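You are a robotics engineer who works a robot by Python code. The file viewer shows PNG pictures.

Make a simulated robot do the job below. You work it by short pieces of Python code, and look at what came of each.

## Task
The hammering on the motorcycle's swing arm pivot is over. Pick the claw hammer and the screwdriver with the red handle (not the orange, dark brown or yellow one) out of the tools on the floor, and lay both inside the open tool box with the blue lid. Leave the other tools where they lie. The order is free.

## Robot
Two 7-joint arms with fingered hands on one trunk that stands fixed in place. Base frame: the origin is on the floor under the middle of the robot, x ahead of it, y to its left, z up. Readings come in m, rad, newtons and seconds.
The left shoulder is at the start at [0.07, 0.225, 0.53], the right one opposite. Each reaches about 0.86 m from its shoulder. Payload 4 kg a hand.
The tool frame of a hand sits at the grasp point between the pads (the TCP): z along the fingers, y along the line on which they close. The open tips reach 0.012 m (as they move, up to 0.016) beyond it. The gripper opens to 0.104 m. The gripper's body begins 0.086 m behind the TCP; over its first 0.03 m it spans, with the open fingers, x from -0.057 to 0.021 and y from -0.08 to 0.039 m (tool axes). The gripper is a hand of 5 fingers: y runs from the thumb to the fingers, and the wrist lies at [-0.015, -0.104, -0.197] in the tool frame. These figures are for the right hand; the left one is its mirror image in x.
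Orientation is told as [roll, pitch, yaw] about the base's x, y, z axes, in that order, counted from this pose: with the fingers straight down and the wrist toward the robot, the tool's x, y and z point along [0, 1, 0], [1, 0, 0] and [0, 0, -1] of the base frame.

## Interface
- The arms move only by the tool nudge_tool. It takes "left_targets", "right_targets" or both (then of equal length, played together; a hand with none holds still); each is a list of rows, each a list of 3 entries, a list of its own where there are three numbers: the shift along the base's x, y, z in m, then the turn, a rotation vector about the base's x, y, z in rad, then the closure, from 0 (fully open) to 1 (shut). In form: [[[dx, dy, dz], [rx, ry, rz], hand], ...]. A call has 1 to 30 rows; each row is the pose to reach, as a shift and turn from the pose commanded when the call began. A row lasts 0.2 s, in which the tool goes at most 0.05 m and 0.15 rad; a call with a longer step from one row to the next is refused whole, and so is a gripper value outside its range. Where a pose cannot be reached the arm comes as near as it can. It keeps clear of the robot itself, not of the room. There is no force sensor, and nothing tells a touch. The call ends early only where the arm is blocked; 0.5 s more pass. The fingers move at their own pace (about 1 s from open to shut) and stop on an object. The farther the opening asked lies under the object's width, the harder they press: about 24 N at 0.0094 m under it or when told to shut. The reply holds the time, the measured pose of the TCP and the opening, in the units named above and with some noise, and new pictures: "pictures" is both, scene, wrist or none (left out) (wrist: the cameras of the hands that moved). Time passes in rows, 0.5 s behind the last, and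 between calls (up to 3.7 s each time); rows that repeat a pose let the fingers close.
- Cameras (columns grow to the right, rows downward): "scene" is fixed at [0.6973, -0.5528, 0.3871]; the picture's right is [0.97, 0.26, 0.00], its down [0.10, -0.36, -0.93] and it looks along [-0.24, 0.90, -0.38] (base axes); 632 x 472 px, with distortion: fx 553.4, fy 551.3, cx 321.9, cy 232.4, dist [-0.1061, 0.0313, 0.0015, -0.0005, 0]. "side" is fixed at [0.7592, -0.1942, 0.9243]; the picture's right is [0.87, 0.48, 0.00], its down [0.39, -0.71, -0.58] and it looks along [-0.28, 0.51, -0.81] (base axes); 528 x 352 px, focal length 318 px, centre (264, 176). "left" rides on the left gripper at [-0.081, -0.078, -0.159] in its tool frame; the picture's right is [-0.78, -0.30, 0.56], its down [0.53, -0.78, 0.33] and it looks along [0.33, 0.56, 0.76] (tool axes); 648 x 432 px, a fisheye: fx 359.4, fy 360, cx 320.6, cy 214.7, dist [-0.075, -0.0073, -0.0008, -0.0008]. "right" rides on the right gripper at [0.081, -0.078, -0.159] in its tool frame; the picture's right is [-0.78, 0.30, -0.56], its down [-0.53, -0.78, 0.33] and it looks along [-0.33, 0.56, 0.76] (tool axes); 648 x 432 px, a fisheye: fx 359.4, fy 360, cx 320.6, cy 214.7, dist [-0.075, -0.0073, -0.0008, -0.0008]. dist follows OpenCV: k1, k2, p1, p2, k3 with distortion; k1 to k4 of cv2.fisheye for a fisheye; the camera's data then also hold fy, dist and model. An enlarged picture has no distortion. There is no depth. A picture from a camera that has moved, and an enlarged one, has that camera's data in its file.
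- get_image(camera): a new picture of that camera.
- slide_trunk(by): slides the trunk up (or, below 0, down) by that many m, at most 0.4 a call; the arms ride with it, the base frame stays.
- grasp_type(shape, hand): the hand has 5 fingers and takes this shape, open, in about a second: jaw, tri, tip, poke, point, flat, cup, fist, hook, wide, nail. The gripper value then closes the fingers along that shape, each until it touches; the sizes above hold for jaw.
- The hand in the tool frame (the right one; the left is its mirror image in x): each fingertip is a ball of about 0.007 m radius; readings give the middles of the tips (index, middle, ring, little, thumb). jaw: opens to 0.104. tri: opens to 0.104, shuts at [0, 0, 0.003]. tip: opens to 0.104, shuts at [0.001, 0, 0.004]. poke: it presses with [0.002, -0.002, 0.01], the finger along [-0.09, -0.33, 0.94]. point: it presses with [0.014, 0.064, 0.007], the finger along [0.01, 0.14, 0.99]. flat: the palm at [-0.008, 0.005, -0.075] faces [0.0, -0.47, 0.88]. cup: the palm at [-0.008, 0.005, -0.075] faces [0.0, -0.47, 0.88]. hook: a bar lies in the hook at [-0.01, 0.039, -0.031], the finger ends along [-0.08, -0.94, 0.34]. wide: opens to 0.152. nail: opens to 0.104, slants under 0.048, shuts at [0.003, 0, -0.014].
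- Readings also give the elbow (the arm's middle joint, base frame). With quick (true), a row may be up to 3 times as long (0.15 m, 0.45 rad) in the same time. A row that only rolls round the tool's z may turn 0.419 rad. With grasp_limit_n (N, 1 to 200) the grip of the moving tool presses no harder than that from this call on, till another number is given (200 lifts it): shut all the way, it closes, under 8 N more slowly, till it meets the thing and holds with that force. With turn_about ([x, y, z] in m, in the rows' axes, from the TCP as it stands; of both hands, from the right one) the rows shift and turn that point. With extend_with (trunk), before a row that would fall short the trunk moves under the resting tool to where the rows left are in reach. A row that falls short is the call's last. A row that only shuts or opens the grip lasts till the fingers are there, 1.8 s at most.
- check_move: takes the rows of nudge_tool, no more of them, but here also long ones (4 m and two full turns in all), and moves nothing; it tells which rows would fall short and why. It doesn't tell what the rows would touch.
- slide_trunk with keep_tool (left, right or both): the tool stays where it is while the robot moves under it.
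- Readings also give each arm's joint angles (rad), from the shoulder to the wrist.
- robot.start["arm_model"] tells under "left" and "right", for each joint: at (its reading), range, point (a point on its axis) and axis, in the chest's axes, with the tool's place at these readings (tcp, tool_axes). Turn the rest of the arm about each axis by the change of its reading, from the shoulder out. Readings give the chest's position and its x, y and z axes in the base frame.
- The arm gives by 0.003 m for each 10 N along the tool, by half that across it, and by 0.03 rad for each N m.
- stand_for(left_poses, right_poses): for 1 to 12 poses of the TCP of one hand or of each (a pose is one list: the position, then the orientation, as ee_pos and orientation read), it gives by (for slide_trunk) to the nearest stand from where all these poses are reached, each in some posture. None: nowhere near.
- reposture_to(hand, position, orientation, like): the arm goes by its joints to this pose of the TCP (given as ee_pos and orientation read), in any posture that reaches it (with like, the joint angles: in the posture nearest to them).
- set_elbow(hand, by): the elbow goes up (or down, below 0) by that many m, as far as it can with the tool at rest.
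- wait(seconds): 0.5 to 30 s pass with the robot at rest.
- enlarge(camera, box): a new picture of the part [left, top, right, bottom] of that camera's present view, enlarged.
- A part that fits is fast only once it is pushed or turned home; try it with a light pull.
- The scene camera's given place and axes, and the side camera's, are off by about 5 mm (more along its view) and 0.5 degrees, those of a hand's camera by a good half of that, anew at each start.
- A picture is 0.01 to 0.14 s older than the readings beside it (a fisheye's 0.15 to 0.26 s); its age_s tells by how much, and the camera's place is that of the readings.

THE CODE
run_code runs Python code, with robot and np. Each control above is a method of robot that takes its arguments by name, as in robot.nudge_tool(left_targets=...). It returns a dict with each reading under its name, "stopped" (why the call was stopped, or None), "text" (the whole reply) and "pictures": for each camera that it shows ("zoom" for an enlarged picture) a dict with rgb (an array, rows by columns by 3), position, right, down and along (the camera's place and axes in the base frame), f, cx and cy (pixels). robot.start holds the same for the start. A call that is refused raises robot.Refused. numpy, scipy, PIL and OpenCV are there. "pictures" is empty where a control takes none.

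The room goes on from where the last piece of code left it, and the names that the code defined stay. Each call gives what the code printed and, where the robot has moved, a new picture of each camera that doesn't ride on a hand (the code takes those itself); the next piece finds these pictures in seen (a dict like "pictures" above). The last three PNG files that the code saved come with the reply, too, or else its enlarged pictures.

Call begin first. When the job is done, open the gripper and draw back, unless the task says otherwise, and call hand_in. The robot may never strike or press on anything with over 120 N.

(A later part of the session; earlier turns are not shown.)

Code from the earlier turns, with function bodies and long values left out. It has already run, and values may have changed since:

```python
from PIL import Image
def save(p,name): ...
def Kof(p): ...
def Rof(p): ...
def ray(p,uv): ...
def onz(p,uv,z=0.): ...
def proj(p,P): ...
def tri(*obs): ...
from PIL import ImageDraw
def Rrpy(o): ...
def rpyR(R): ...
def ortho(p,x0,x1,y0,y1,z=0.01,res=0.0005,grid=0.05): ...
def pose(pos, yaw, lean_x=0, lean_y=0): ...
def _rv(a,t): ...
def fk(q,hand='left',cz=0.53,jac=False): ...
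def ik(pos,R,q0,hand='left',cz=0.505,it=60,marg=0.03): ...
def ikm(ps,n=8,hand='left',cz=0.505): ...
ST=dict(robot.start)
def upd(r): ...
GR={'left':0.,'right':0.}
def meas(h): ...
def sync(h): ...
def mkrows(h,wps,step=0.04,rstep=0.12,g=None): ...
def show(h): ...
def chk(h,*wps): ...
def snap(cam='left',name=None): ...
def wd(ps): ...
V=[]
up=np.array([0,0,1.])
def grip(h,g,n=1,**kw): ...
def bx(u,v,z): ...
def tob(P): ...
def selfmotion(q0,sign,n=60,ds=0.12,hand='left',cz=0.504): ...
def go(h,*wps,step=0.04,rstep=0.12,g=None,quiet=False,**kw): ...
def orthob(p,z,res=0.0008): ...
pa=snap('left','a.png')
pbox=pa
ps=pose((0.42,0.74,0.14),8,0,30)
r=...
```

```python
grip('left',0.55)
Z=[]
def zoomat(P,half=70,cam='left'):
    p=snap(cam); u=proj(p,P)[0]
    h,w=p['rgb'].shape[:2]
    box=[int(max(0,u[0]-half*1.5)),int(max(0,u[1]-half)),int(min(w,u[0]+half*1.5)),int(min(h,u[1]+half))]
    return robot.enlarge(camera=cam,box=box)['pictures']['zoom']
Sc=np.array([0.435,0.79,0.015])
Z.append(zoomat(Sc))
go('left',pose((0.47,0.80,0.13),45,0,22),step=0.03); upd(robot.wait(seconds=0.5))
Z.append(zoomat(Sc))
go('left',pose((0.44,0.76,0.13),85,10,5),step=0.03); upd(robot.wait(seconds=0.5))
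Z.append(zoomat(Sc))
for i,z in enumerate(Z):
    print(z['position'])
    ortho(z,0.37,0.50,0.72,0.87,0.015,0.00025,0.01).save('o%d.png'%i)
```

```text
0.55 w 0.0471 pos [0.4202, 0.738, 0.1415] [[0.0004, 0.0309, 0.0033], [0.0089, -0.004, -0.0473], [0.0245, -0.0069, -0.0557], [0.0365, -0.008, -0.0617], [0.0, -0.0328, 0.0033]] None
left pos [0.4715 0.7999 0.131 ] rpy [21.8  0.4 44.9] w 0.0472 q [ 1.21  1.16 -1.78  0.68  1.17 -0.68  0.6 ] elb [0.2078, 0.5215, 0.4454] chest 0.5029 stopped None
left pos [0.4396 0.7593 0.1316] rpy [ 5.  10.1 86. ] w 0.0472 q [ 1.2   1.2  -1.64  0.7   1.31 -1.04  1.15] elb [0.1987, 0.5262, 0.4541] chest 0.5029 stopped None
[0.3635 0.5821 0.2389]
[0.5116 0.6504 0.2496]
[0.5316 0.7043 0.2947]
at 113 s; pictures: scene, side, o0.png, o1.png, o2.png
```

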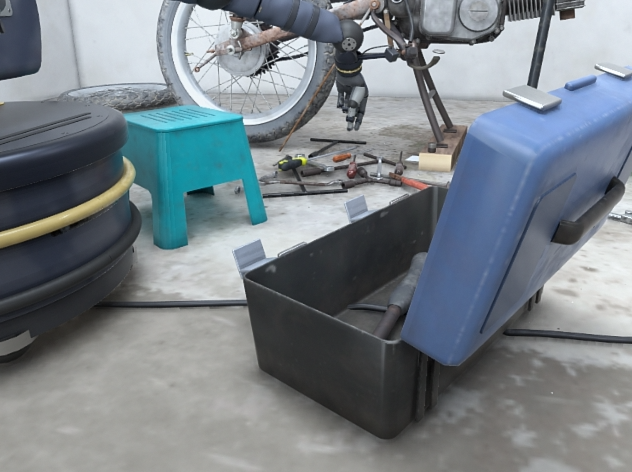

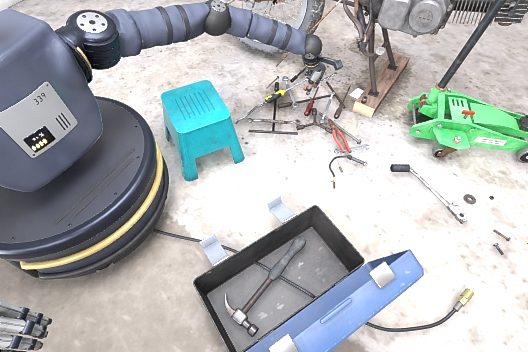

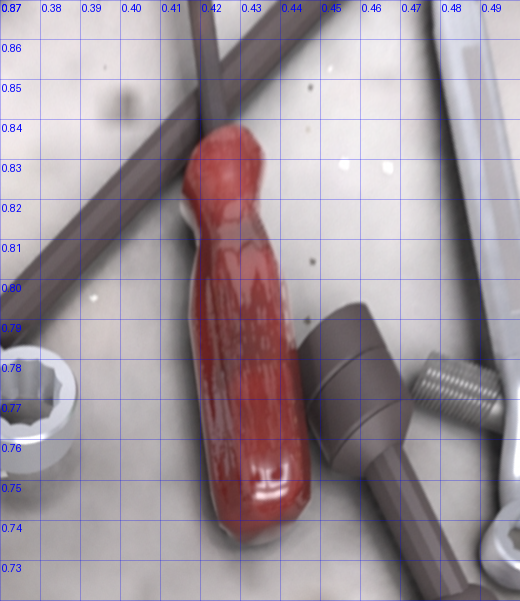

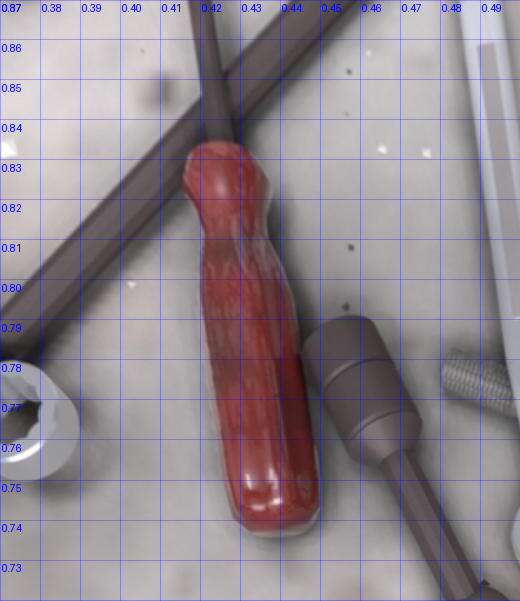

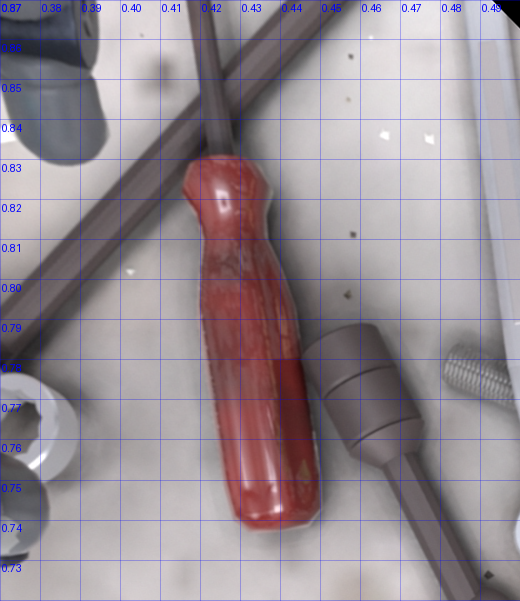

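```python
def o2uv(z,px,py): return proj(z,[0.37+px*0.00025,0.87-py*0.00025,0.015])[0]
for n,pts in [('speckA',[(312,262),(351,247),(353,235)]),('speckB',[(307,321),(346,307),(347,295)]),('speckC',[(94,298),(131,284),(130,272)]),('speckD',[(310,87),(349,72),(351,57)]),
              ('collar',[(223,168),(226,178),(227,187)]),('butt',[(263,498),(272,497),(274,497)]),('sock',[(343,385),(363,388),(367,392)])]:
    print(n,tri(*[(z,o2uv(z,*p)) for z,p in zip(Z,pts)]))
SH=np.array([0.0699,0.2252,0.504])
for yaw in (7,12,17,22):
  for lx in (0,-5):
    print(yaw,lx,[round(float(wd(pose((0.4295,0.804,0.013),yaw,lx,ly))),3) for ly in (25,30,33,36,40,45)])
```

```text
speckA (array([0.454 , 0.8177, 0.0006]), [0.0011, 0.0004, 0.001])
speckB (array([0.4526, 0.8018, 0.0008]), [0.0011, 0.0005, 0.0009])
speckC (array([0.3959, 0.8076, 0.0014]), [0.0009, 0.0005, 0.0008])
speckD (array([0.4535, 0.8645, 0.0004]), [0.001, 0.0004, 0.0008])
collar (array([0.4264, 0.8243, 0.0165]), [0.0019, 0.0007, 0.0016])
butt (array([0.4371, 0.7468, 0.0123]), [0.0008, 0.0001, 0.0008])
sock (array([0.4592, 0.7753, 0.0103]), [0.0027, 0.0006, 0.0024])
7 0 [0.641, 0.633, 0.628, 0.625, 0.621, 0.618]
7 -5 [0.64, 0.632, 0.628, 0.625, 0.621, 0.618]
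12 0 [0.637, 0.63, 0.627, 0.624, 0.621, 0.619]
12 -5 [0.635, 0.628, 0.625, 0.622, 0.619, 0.617]
17 0 [0.635, 0.629, 0.627, 0.624, 0.622, 0.621]
17 -5 [0.632, 0.626, 0.623, 0.621, 0.619, 0.617]
22 0 [0.634, 0.63, 0.627, 0.626, 0.624, 0.624]
22 -5 [0.629, 0.625, 0.623, 0.621, 0.62, 0.619]
at 113 s; pictures: none, as the robot has not moved
```

```python
G=np.array([0.4305,0.803,0.0])
def gp(z,d=(0,0,0)): return pose(G+np.array(d)+z*up,14,0,37)
chk('left',gp(0.13),gp(0.05),gp(0.013))
go('left',gp(0.13),step=0.03)
grip('left',0.67)
go('left',gp(0.05),step=0.02); upd(robot.wait(seconds=0.5))
def tips(h='left'):
    p,R=meas(h); return p+np.array(ST[h+'_fingertips'])@R.T
print(tips()[[0,4]])
def mark(z,name,pts,col=(0,255,0)):
    I=Image.fromarray(z['rgb']); d=ImageDraw.Draw(I)
    for P in pts:
        u=proj(z,P)[0]; rr=z['f']*0.007/np.linalg.norm(P-z['position'])
        d.ellipse([u[0]-rr,u[1]-rr,u[0]+rr,u[1]+rr],outline=col)
    I.save(name)
z=zoomat(G+0.03*up,80)
T=tips()[[0,4]]; T2=T.copy(); T2[:,2]-=0.037
mark(z,'z1.png',list(T)+list(T2))
r=robot.enlarge(camera='scene',box=[310,120,400,190]); save(r['pictures']['zoom'],'z2.png')
```

```text
every row is in reach
left fingertips at the last pose, as now bent (base frame): [[0.46, 0.812, 0.01], [0.432, 0.781, 0.056], [0.427, 0.788, 0.072], [0.425, 0.792, 0.085], [0.399, 0.796, 0.011]]
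left pos [0.4308 0.8011 0.1318] rpy [36.8  0.  13.8] w 0.0472 q [ 1.11  1.42 -1.78  1.07  0.65 -0.38  0.62] elb [0.1273, 0.5505, 0.4718] chest 0.5082 stopped None
0.67 w 0.0322 pos [0.4308, 0.801, 0.1317] [[-0.0012, 0.0222, 0.0048], [0.0084, -0.0035, -0.0477], [0.026, -0.0066, -0.0566], [0.0367, -0.0084, -0.062], [-0.0011, -0.023, 0.0027]] None
left pos [0.4309 0.8022 0.0512] rpy [37.1  0.1 13.9] w 0.0342 q [ 0.88  1.21 -1.76  0.79  0.4  -0.25  0.99] elb [0.1694, 0.5223, 0.4228] chest 0.5082 stopped None
[[0.4534 0.8109 0.0476]
 [0.4057 0.7977 0.049 ]]
at 119 s; pictures: scene, side, z1.png, z2.png
```

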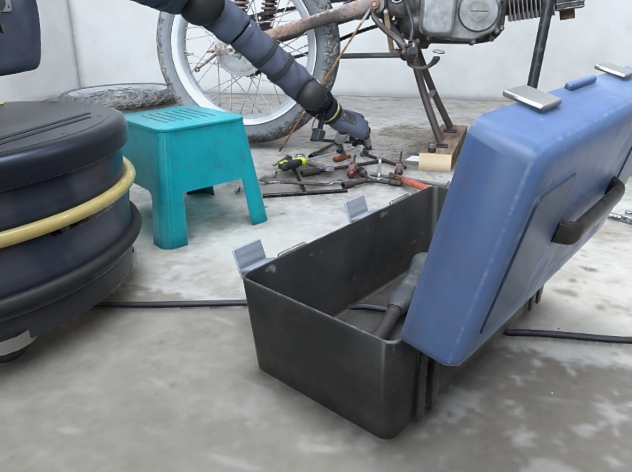

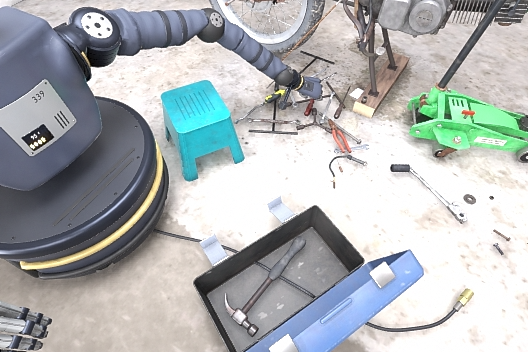

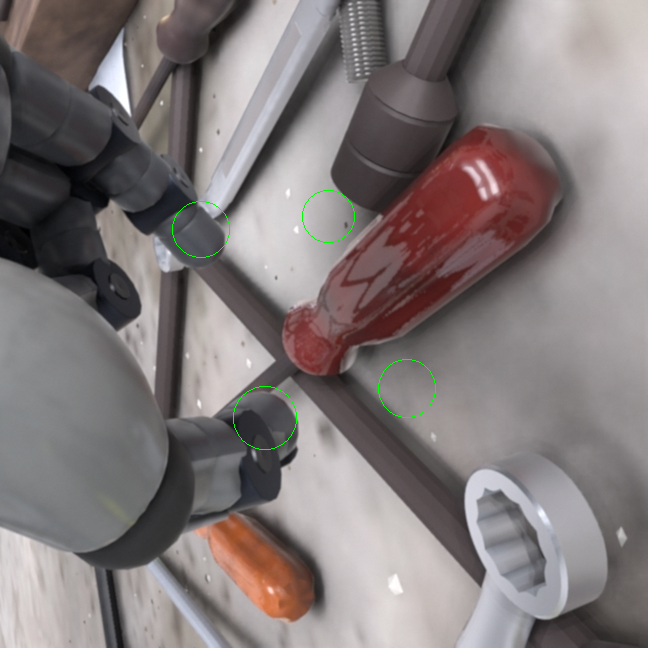

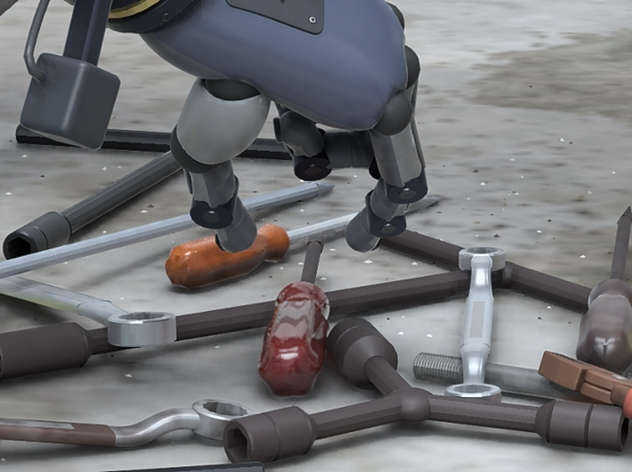

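```python
go('left',gp(0.026,(0,0.001,0)),step=0.006)
go('left',gp(0.0135,(0,0.001,0)),step=0.003); upd(robot.wait(seconds=0.5))
print(tips()[[0,4]])
z=zoomat(G+0.02*up,80); mark(z,'z1.png',list(tips()[[0,4]]))
r=robot.enlarge(camera='scene',box=[310,120,400,190]); save(r['pictures']['zoom'],'z2.png')
```

```text
left pos [0.4306 0.8024 0.0267] rpy [37.1  0.  14. ] w 0.0342 q [ 0.8   1.14 -1.71  0.67  0.34 -0.2   1.05] elb [0.1815, 0.5156, 0.3981] chest 0.5081 stopped None
left pos [0.4308 0.8041 0.0145] rpy [37.1 -0.1 13.9] w 0.0342 q [ 0.77  1.08 -1.7   0.58  0.34 -0.16  1.07] elb [0.1875, 0.507, 0.383] chest 0.5081 stopped None
[[0.4533 0.8127 0.011 ]
 [0.4056 0.7996 0.0124]]
at 122 s; pictures: scene, side, z1.png, z2.png
```

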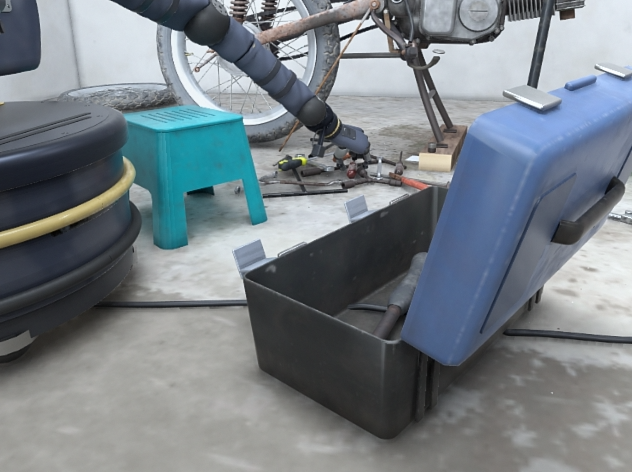

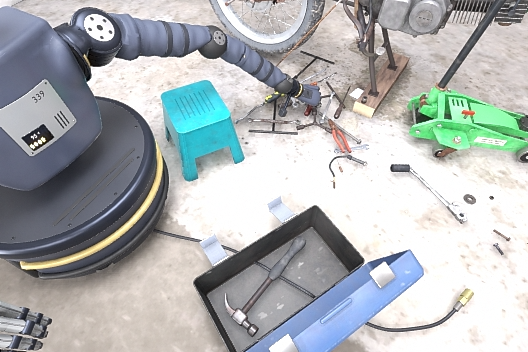

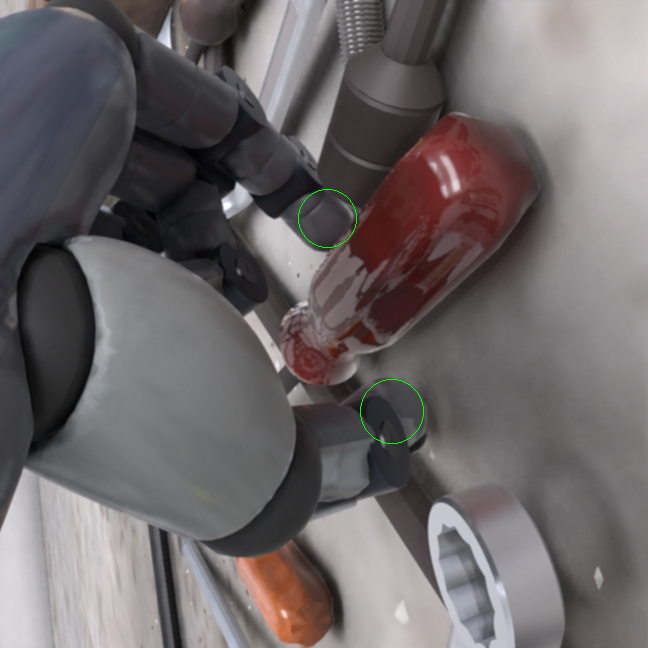

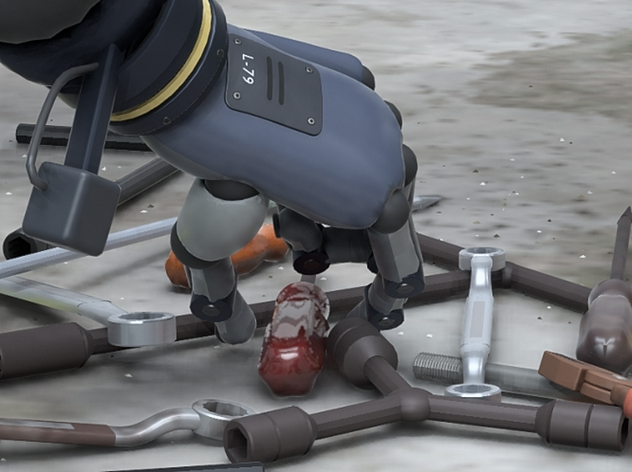

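```python
go('left',gp(0.0123,(0,0.001,0)),step=0.003)
grip('left',0.76,grasp_limit_n=12)
grip('left',1.0,n=3,grasp_limit_n=12)
z=zoomat(G+0.02*up,80); save(z,'z0.png')
go('left',gp(0.03,(-0.001,0.0,0)),step=0.004); upd(robot.wait(seconds=0.5))
print(ST['left_fingertips'],ST['left_grip_width'])
z=zoomat(G+0.035*up,80); save(z,'z1.png')
r=robot.enlarge(camera='scene',box=[310,120,400,190]); save(r['pictures']['zoom'],'z2.png')
```

```text
left pos [0.431  0.8029 0.0137] rpy [37.1 -0.1 13.9] w 0.0342 q [ 0.76  1.08 -1.69  0.57  0.34 -0.16  1.07] elb [0.1883, 0.5056, 0.3799] chest 0.5081 stopped None
0.76 w 0.0252 pos [0.4311, 0.8026, 0.0136] [[0.0003, 0.0205, 0.0039], [0.009, -0.0033, -0.0474], [0.0251, -0.0066, -0.0556], [0.0367, -0.0084, -0.062], [0.0004, -0.0206, 0.0031]] None
1.0 w 0.0144 pos [0.431, 0.8026, 0.0134] [[0.0005, 0.0139, 0.0046], [0.0082, -0.0029, -0.0562], [0.0253, -0.0063, -0.0631], [0.0357, -0.0073, -0.069], [0.001, -0.0158, 0.0027]] None
left pos [0.429  0.8019 0.0304] rpy [37.2  0.  13.9] w 0.0101 q [ 0.8   1.16 -1.7   0.71  0.34 -0.22  1.04] elb [0.1752, 0.5186, 0.3991] chest 0.5081 stopped None
[[-0.0021, 0.0052, 0.0021], [0.0086, -0.0017, -0.0578], [0.0248, -0.0045, -0.0664], [0.037, -0.0053, -0.071], [-0.0003, -0.0054, 0.0007]] 0.0091
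at 127 s; pictures: scene, side, z0.png, z1.png, z2.png
```

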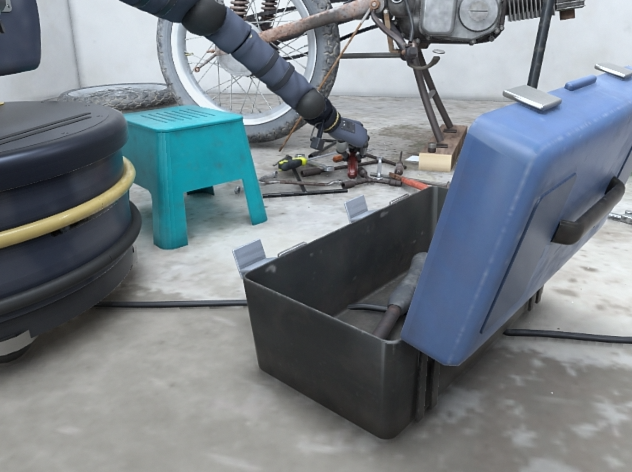

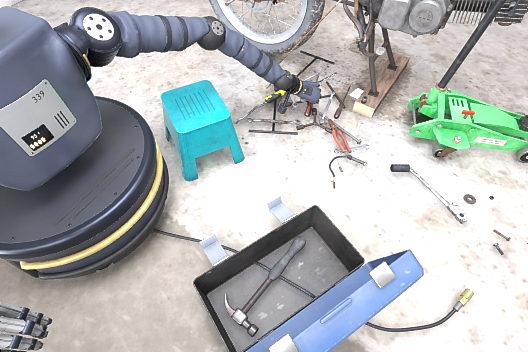

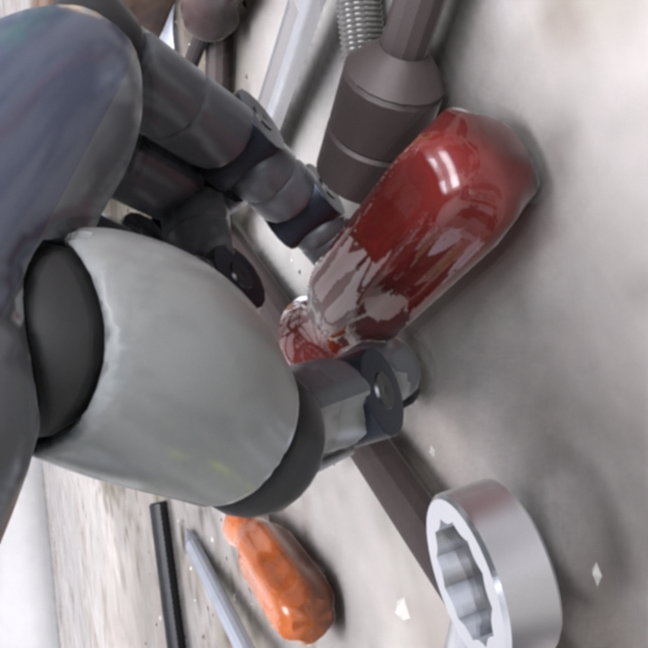

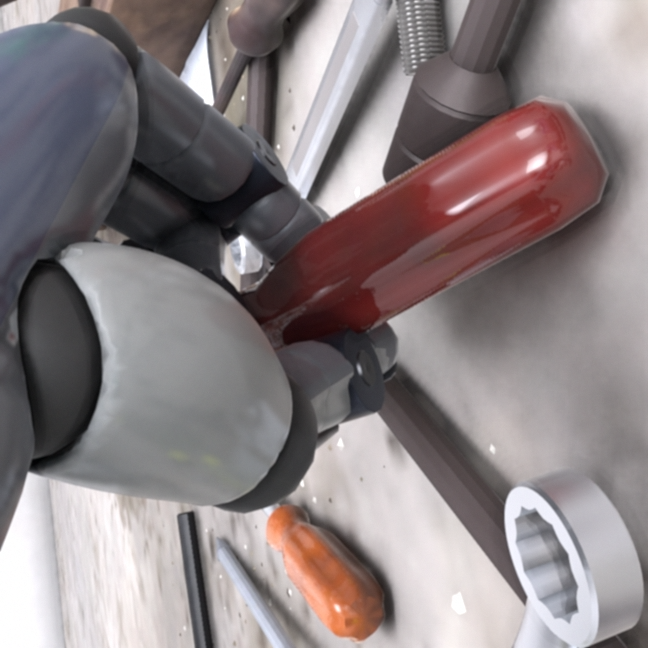

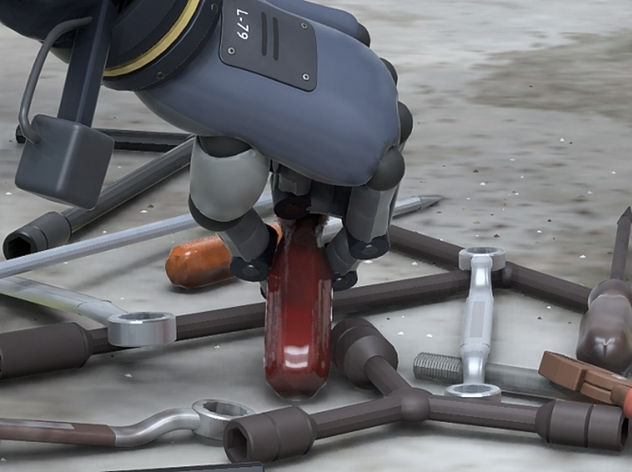

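```python
r=robot.enlarge(camera='side',box=[280,70,340,125]); zs=r['pictures']['zoom']; save(zs,'z1.png')
r=robot.enlarge(camera='scene',box=[330,135,385,185]); zc=r['pictures']['zoom']; save(zc,'z2.png')
pa=snap('left','a.png')
```

```text
at 127 s; pictures: z1.png, z2.png, a.png
```

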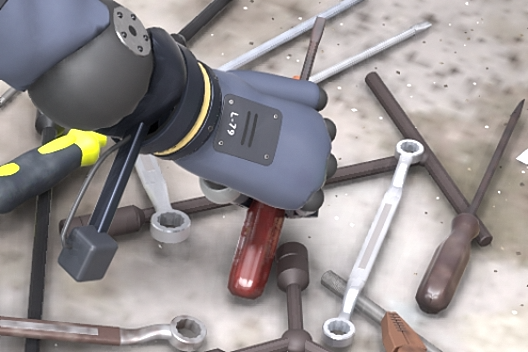

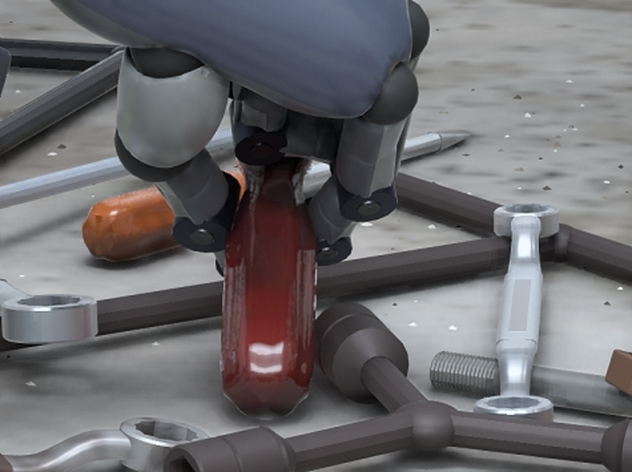

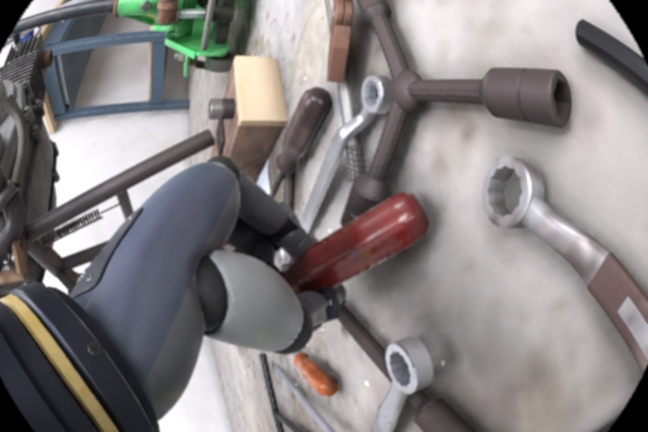

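```python
go('left',gp(0.038,(-0.003,-0.002,0)),step=0.003); upd(robot.wait(seconds=0.5))
print(ST['left_fingertips'],ST['left_grip_width'])
r=robot.enlarge(camera='side',box=[280,70,340,125]); zs=r['pictures']['zoom']; save(zs,'z1.png')
r=robot.enlarge(camera='scene',box=[330,135,385,185]); zc=r['pictures']['zoom']; save(zc,'z2.png')
pa=snap('left','a.png')
```

```text
left pos [0.4286 0.8002 0.0389] rpy [37.2  0.  13.9] w 0.0092 q [ 0.82  1.19 -1.7   0.77  0.34 -0.24  1.03] elb [0.1709, 0.5241, 0.4107] chest 0.5081 stopped None
[[-0.0021, 0.0052, 0.0021], [0.0086, -0.0017, -0.0578], [0.0248, -0.0045, -0.0664], [0.037, -0.0053, -0.071], [-0.0003, -0.0054, 0.0007]] 0.0092
at 129 s; pictures: scene, side, z1.png, z2.png, a.png
```

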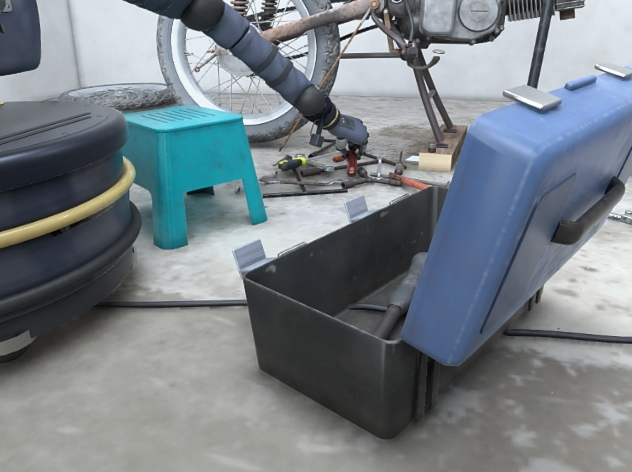

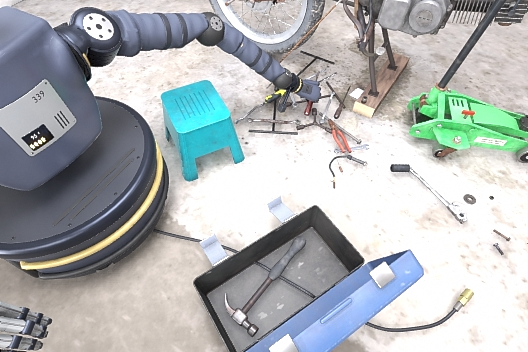

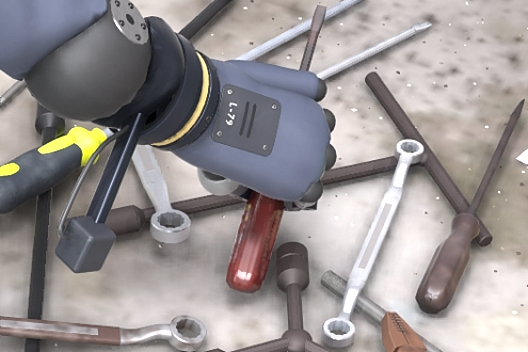

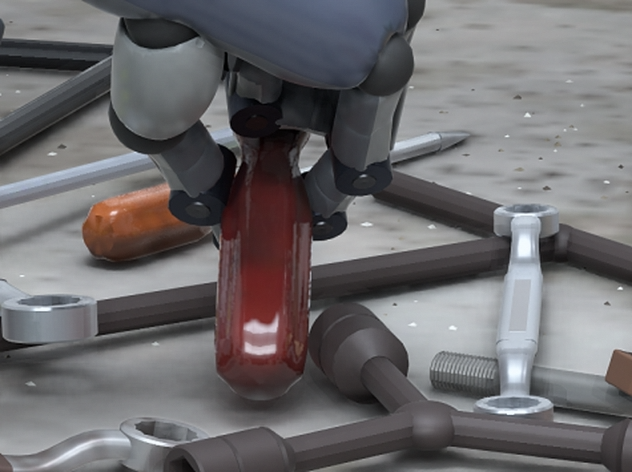

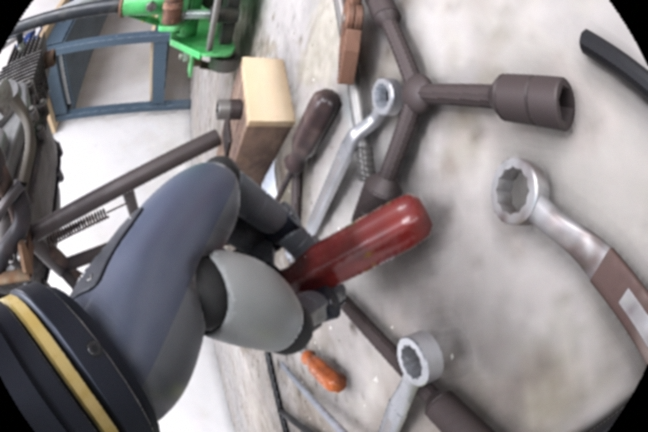

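```python
a0=zoomat(meas('left')[0]+[0,-0.02,0],80)
upd(robot.wait(seconds=3))
a1=zoomat(meas('left')[0]+[0,-0.02,0],80)
go('left',pose((0.427,0.785,0.05),14,0,28),pose((0.435,0.745,0.055),14,0,17),step=0.005,rstep=0.025); upd(robot.wait(seconds=0.5))
print(ST['left_fingertips'],ST['left_grip_width'])
I=Image.new('RGB',(1296,648)); I.paste(Image.fromarray(a0['rgb']),(0,0)); I.paste(Image.fromarray(a1['rgb']),(648,0)); I.save('cmp.png')
r=robot.enlarge(camera='scene',box=[320,120,400,190]); zc=r['pictures']['zoom']; save(zc,'z2.png')
pa=snap('left','a.png')
```

```text
left pos [0.4351 0.744  0.0564] rpy [17.4 -0.4 14.2] w 0.0079 q [ 1.44  1.23 -2.58  0.95  1.04  0.04  0.87] elb [0.186, 0.5328, 0.4727] chest 0.5081 stopped None
[[-0.0017, 0.0059, 0.0025], [0.0086, -0.0017, -0.0578], [0.0248, -0.0045, -0.0664], [0.037, -0.0053, -0.071], [-0.0003, -0.0054, 0.0007]] 0.0079
at 136 s; pictures: scene, side, cmp.png, z2.png, a.png
```

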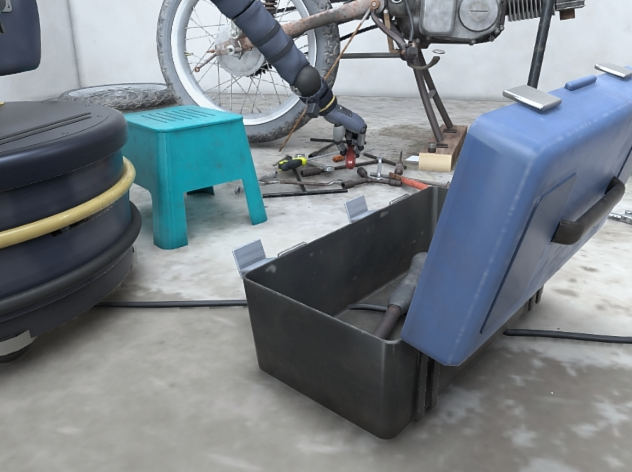

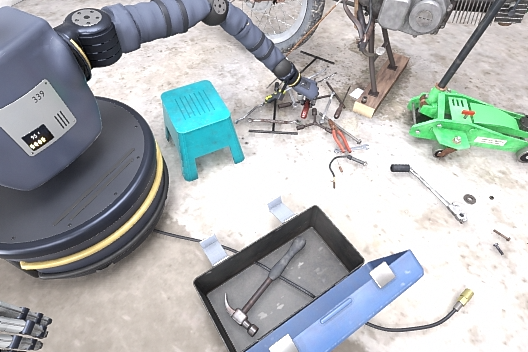

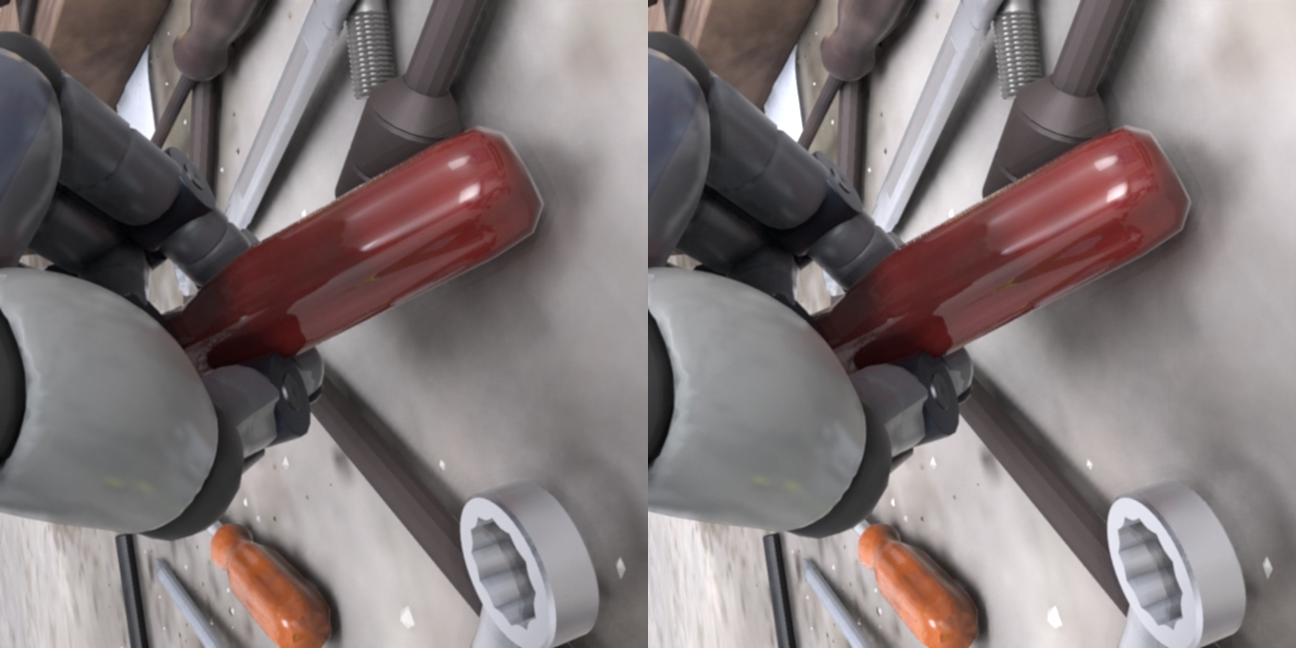

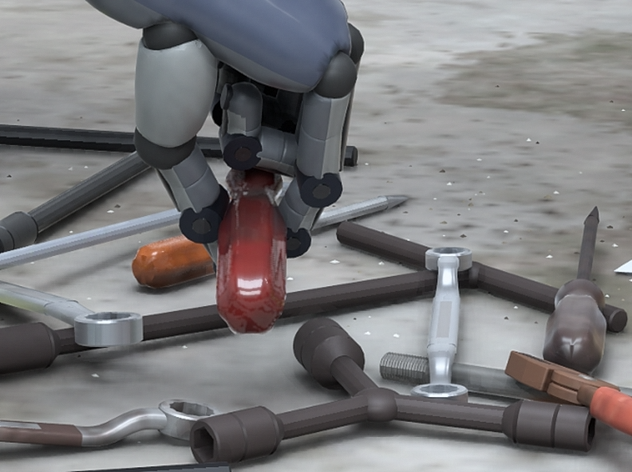

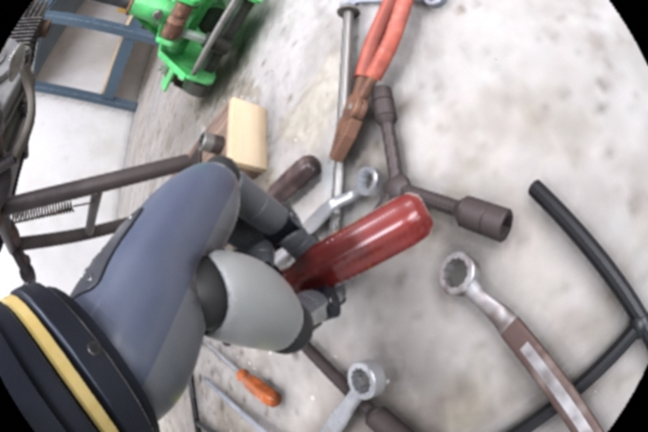

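```python
W=[pose((0.47,0.62,0.06),5,0,12),pose((0.52,0.50,0.06),-20,0,10)]
rows,_=mkrows('left',W,0.012,0.04); print(len(rows)); t=robot.check_move(left_targets=rows[:30])['text']; print(t)
if t.startswith('every row'):
    go('left',*W,step=0.012,rstep=0.04); upd(robot.wait(seconds=0.5))
    print(ST['left_fingertips'],ST['left_grip_width'])
    zc=zoomat(meas('left')[0]+[0,0,0.02],40,'scene'); save(zc,'z2.png')
    zs=zoomat(meas('left')[0],35,'side'); save(zs,'z1.png')
    pa=snap('left','a.png')
```

```text
22
every row is in reach
left fingertips at the last pose, as now bent (base frame): [[0.525, 0.496, 0.057], [0.517, 0.498, 0.119], [0.521, 0.513, 0.13], [0.523, 0.524, 0.137], [0.515, 0.5, 0.059]]
left pos [0.5204 0.5003 0.0615] rpy [ 10.2   0.  -19.9] w 0.0073 q [ 1.64  1.14 -2.57  1.4   0.75  0.    0.8 ] elb [0.2198, 0.5203, 0.4965] chest 0.5042 stopped None
[[-0.0017, 0.0059, 0.0025], [0.0086, -0.0017, -0.0578], [0.0248, -0.0045, -0.0664], [0.037, -0.0053, -0.071], [-0.0003, -0.0054, 0.0007]] 0.0073
at 141 s; pictures: scene, side, z2.png, z1.png, a.png
```

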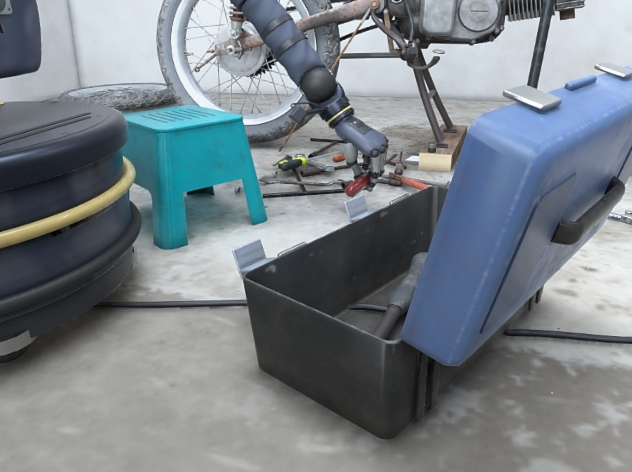

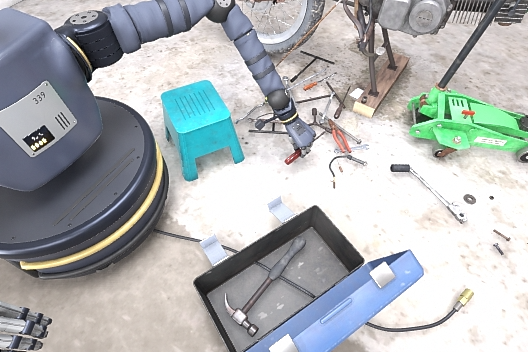

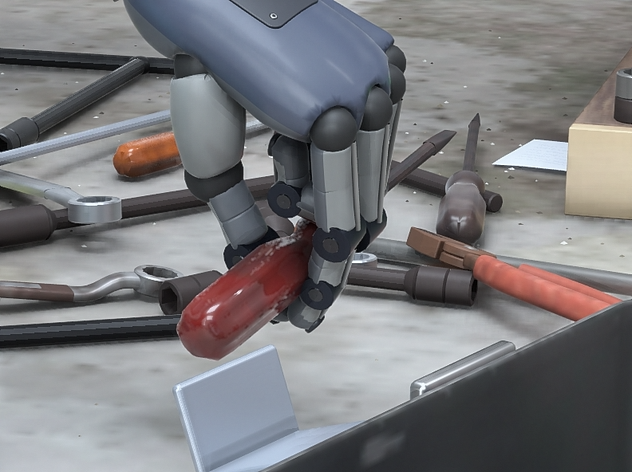

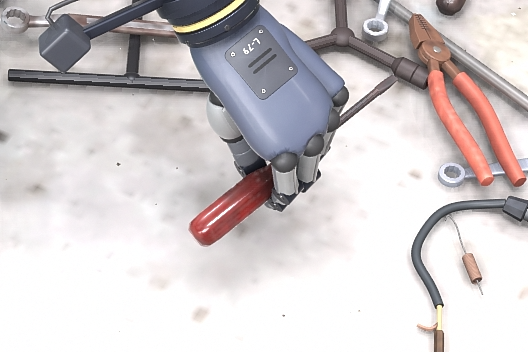

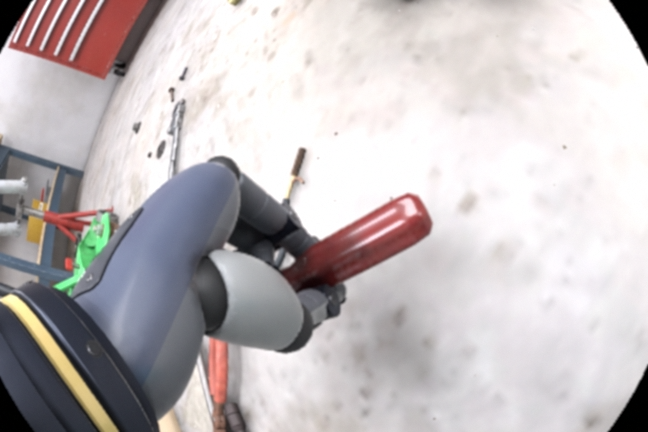

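```python
p,R=meas('left')
for n,obs in [('butt',[(zs,(200,235)),(zc,(198,338))]),('tip',[(zs,(393,79)),(zc,(449,134))])]:
    X,e=tri(*obs); print(n,X,e,(X-p)@R)
W=[pose((0.54,0.47,0.14),-24,0,8),pose((0.57,0.40,0.19),-27.5,0,6),pose(bx(-0.01,0.035,0.19),-27.5,0,6)]
rows,_=mkrows('left',W+[pose(bx(-0.01,0.042,0.022),-27.5,0,6)],0.03,0.1); print(len(rows)); t=robot.check_move(left_targets=rows[:30])['text']; print(t)
if t.startswith('every row'):
    go('left',*W,step=0.014,rstep=0.04); upd(robot.wait(seconds=0.5))
    pa=snap('left','a.png')
    orthob(pa,0.127).save('o1.png'); orthob(pa,0.015).save('o2.png')
```

```text
butt [0.4954 0.4336 0.0596] [0.0057, 0.0057] [-0.0704 -0.0008 -0.0108]
tip [0.5639 0.5932 0.1016] [0.0061, 0.0061] [ 0.1076  0.0092 -0.0214]
26
every row is in reach
left fingertips at the last pose, as now bent (base frame): [[0.693, 0.047, 0.019], [0.687, 0.054, 0.081], [0.693, 0.069, 0.091], [0.696, 0.08, 0.097], [0.683, 0.053, 0.021]]
left pos [0.6826 0.0535 0.1886] rpy [  6.    0.1 -27.4] w 0.0058 q [ 1.54  0.33 -1.91  1.23  1.15 -0.72  0.68] elb [0.39, 0.3146, 0.4889] chest 0.5069 stopped None
at 151 s; pictures: scene, side, a.png, o1.png, o2.png
```

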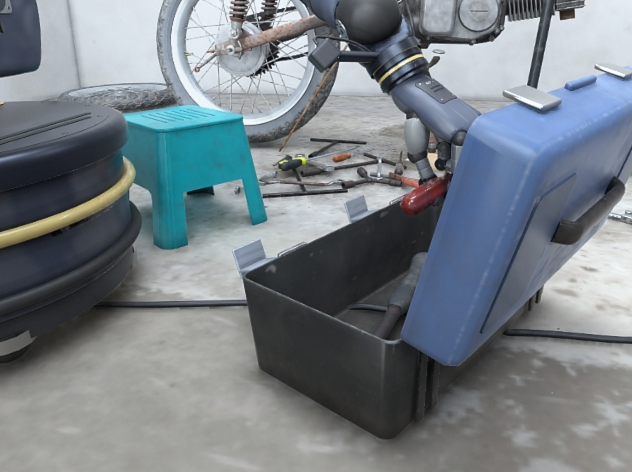

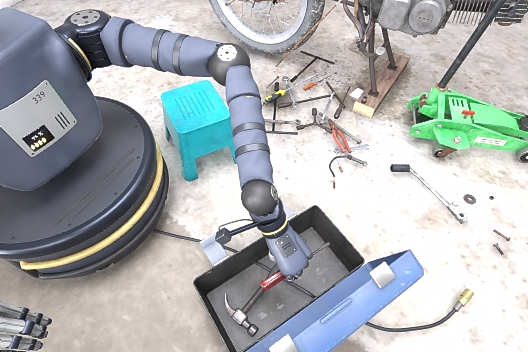

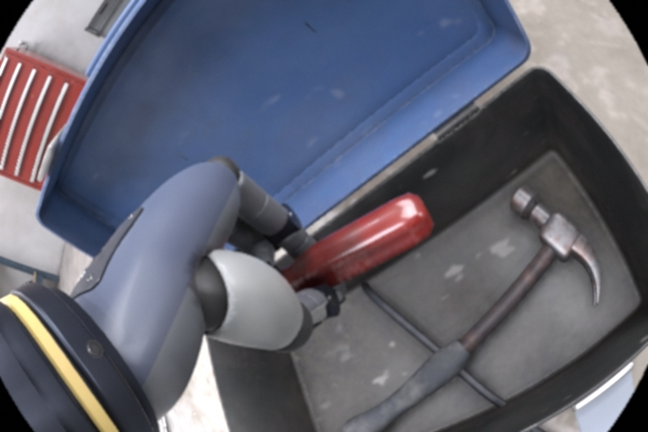

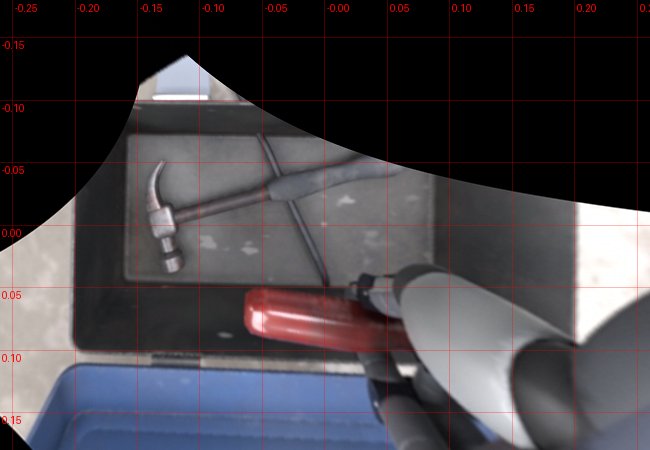

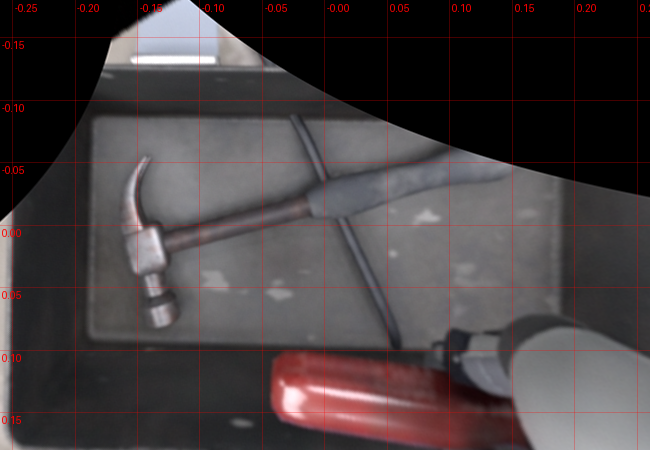

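```python
pb1=pa
for a,b in [((390,283),(454,272)),((433,270),(501,249))]:
    X,e=tri((pbox,a),(pb1,b)); print(tob(X),e)
go('left',pose(bx(-0.012,0.042,0.16),-27,0,7),pose(bx(-0.012,0.042,0.05),-27,0,7),step=0.012)
upd(robot.wait(seconds=0.5))
pa=snap('left','a.png')
r=robot.enlarge(camera='right',box=[130,0,310,180]); save(r['pictures']['zoom'],'z1.png')
orthob(pa,0.008).save('o2.png')
```

```text
[-0.0339  0.056   0.0035] [0.0003, 0.0003]
[-0.0865  0.0486  0.0012] [0.0005, 0.0005]
left pos [0.6876 0.0486 0.0518] rpy [  7.   -0.1 -26.9] w 0.0056 q [ 1.27  0.16 -1.96  0.88  1.03 -0.51  0.69] elb [0.3809, 0.2582, 0.4022] chest 0.506 stopped None
at 155 s; pictures: scene, side, a.png, z1.png, o2.png
```

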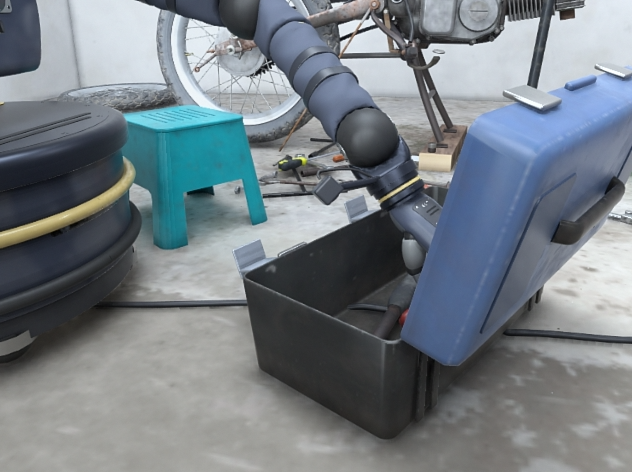

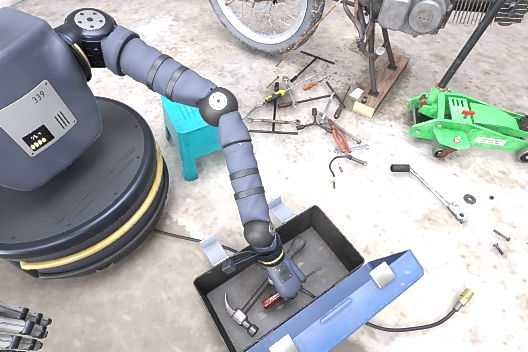

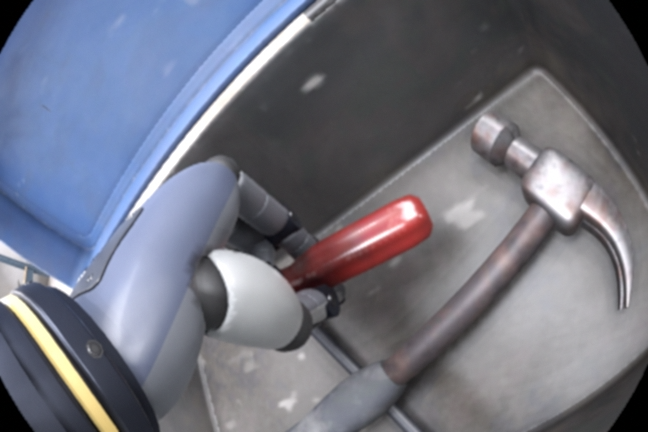

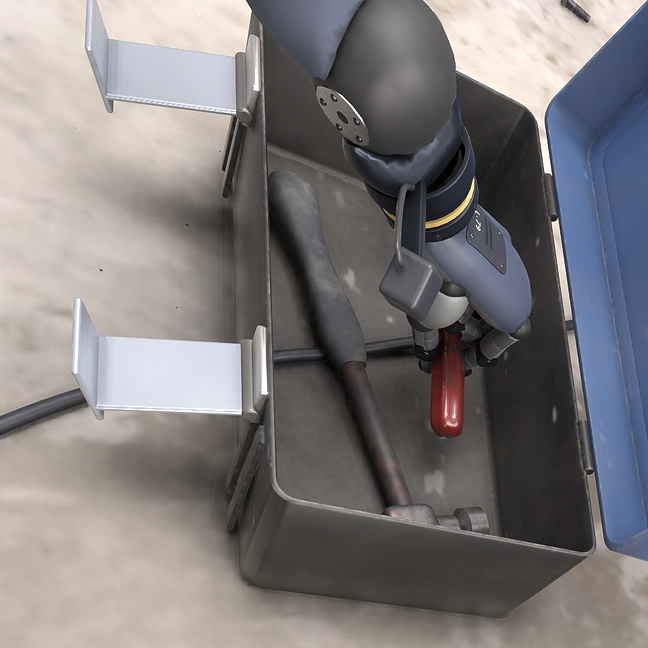

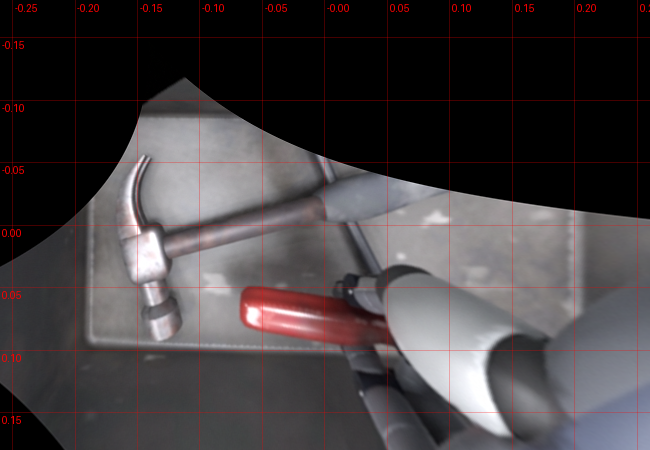

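```python
go('left',pose(bx(-0.012,0.043,0.03),-27,0,7),step=0.006,quiet=True)
go('left',pose(bx(-0.012,0.043,0.018),-27,0,7),step=0.003)
snap('left','b.png')
GR['left']=0.68
rows=[[[0,0,0],[0,0,0],float(g)] for g in (0.94,0.90,0.86,0.82,0.78,0.73,0.68)]
r=upd(robot.nudge_tool(left_targets=rows)); show('left'); print(ST['left_fingertips'])
upd(robot.wait(seconds=0.5))
pa=snap('left','a.png')
r=robot.enlarge(camera='right',box=[130,0,310,180]); save(r['pictures']['zoom'],'z1.png')
```

```text
left pos [0.6884 0.0489 0.0216] rpy [  7.   -0.3 -26.9] w 0.0059 q [ 1.2   0.11 -1.95  0.74  1.06 -0.46  0.61] elb [0.3766, 0.2417, 0.3792] chest 0.506 stopped None
left pos [0.6885 0.049  0.0219] rpy [  7.   -0.2 -26.9] w 0.0355 q [ 1.2   0.11 -1.95  0.74  1.06 -0.46  0.61] elb [0.3751, 0.2399, 0.3798] chest 0.5059 stopped None
[[-0.0011, 0.0207, 0.0027], [0.0097, -0.0031, -0.0488], [0.0242, -0.0079, -0.0563], [0.036, -0.0082, -0.0632], [0.0006, -0.0224, 0.0016]]
at 160 s; pictures: scene, side, b.png, a.png, z1.png
```

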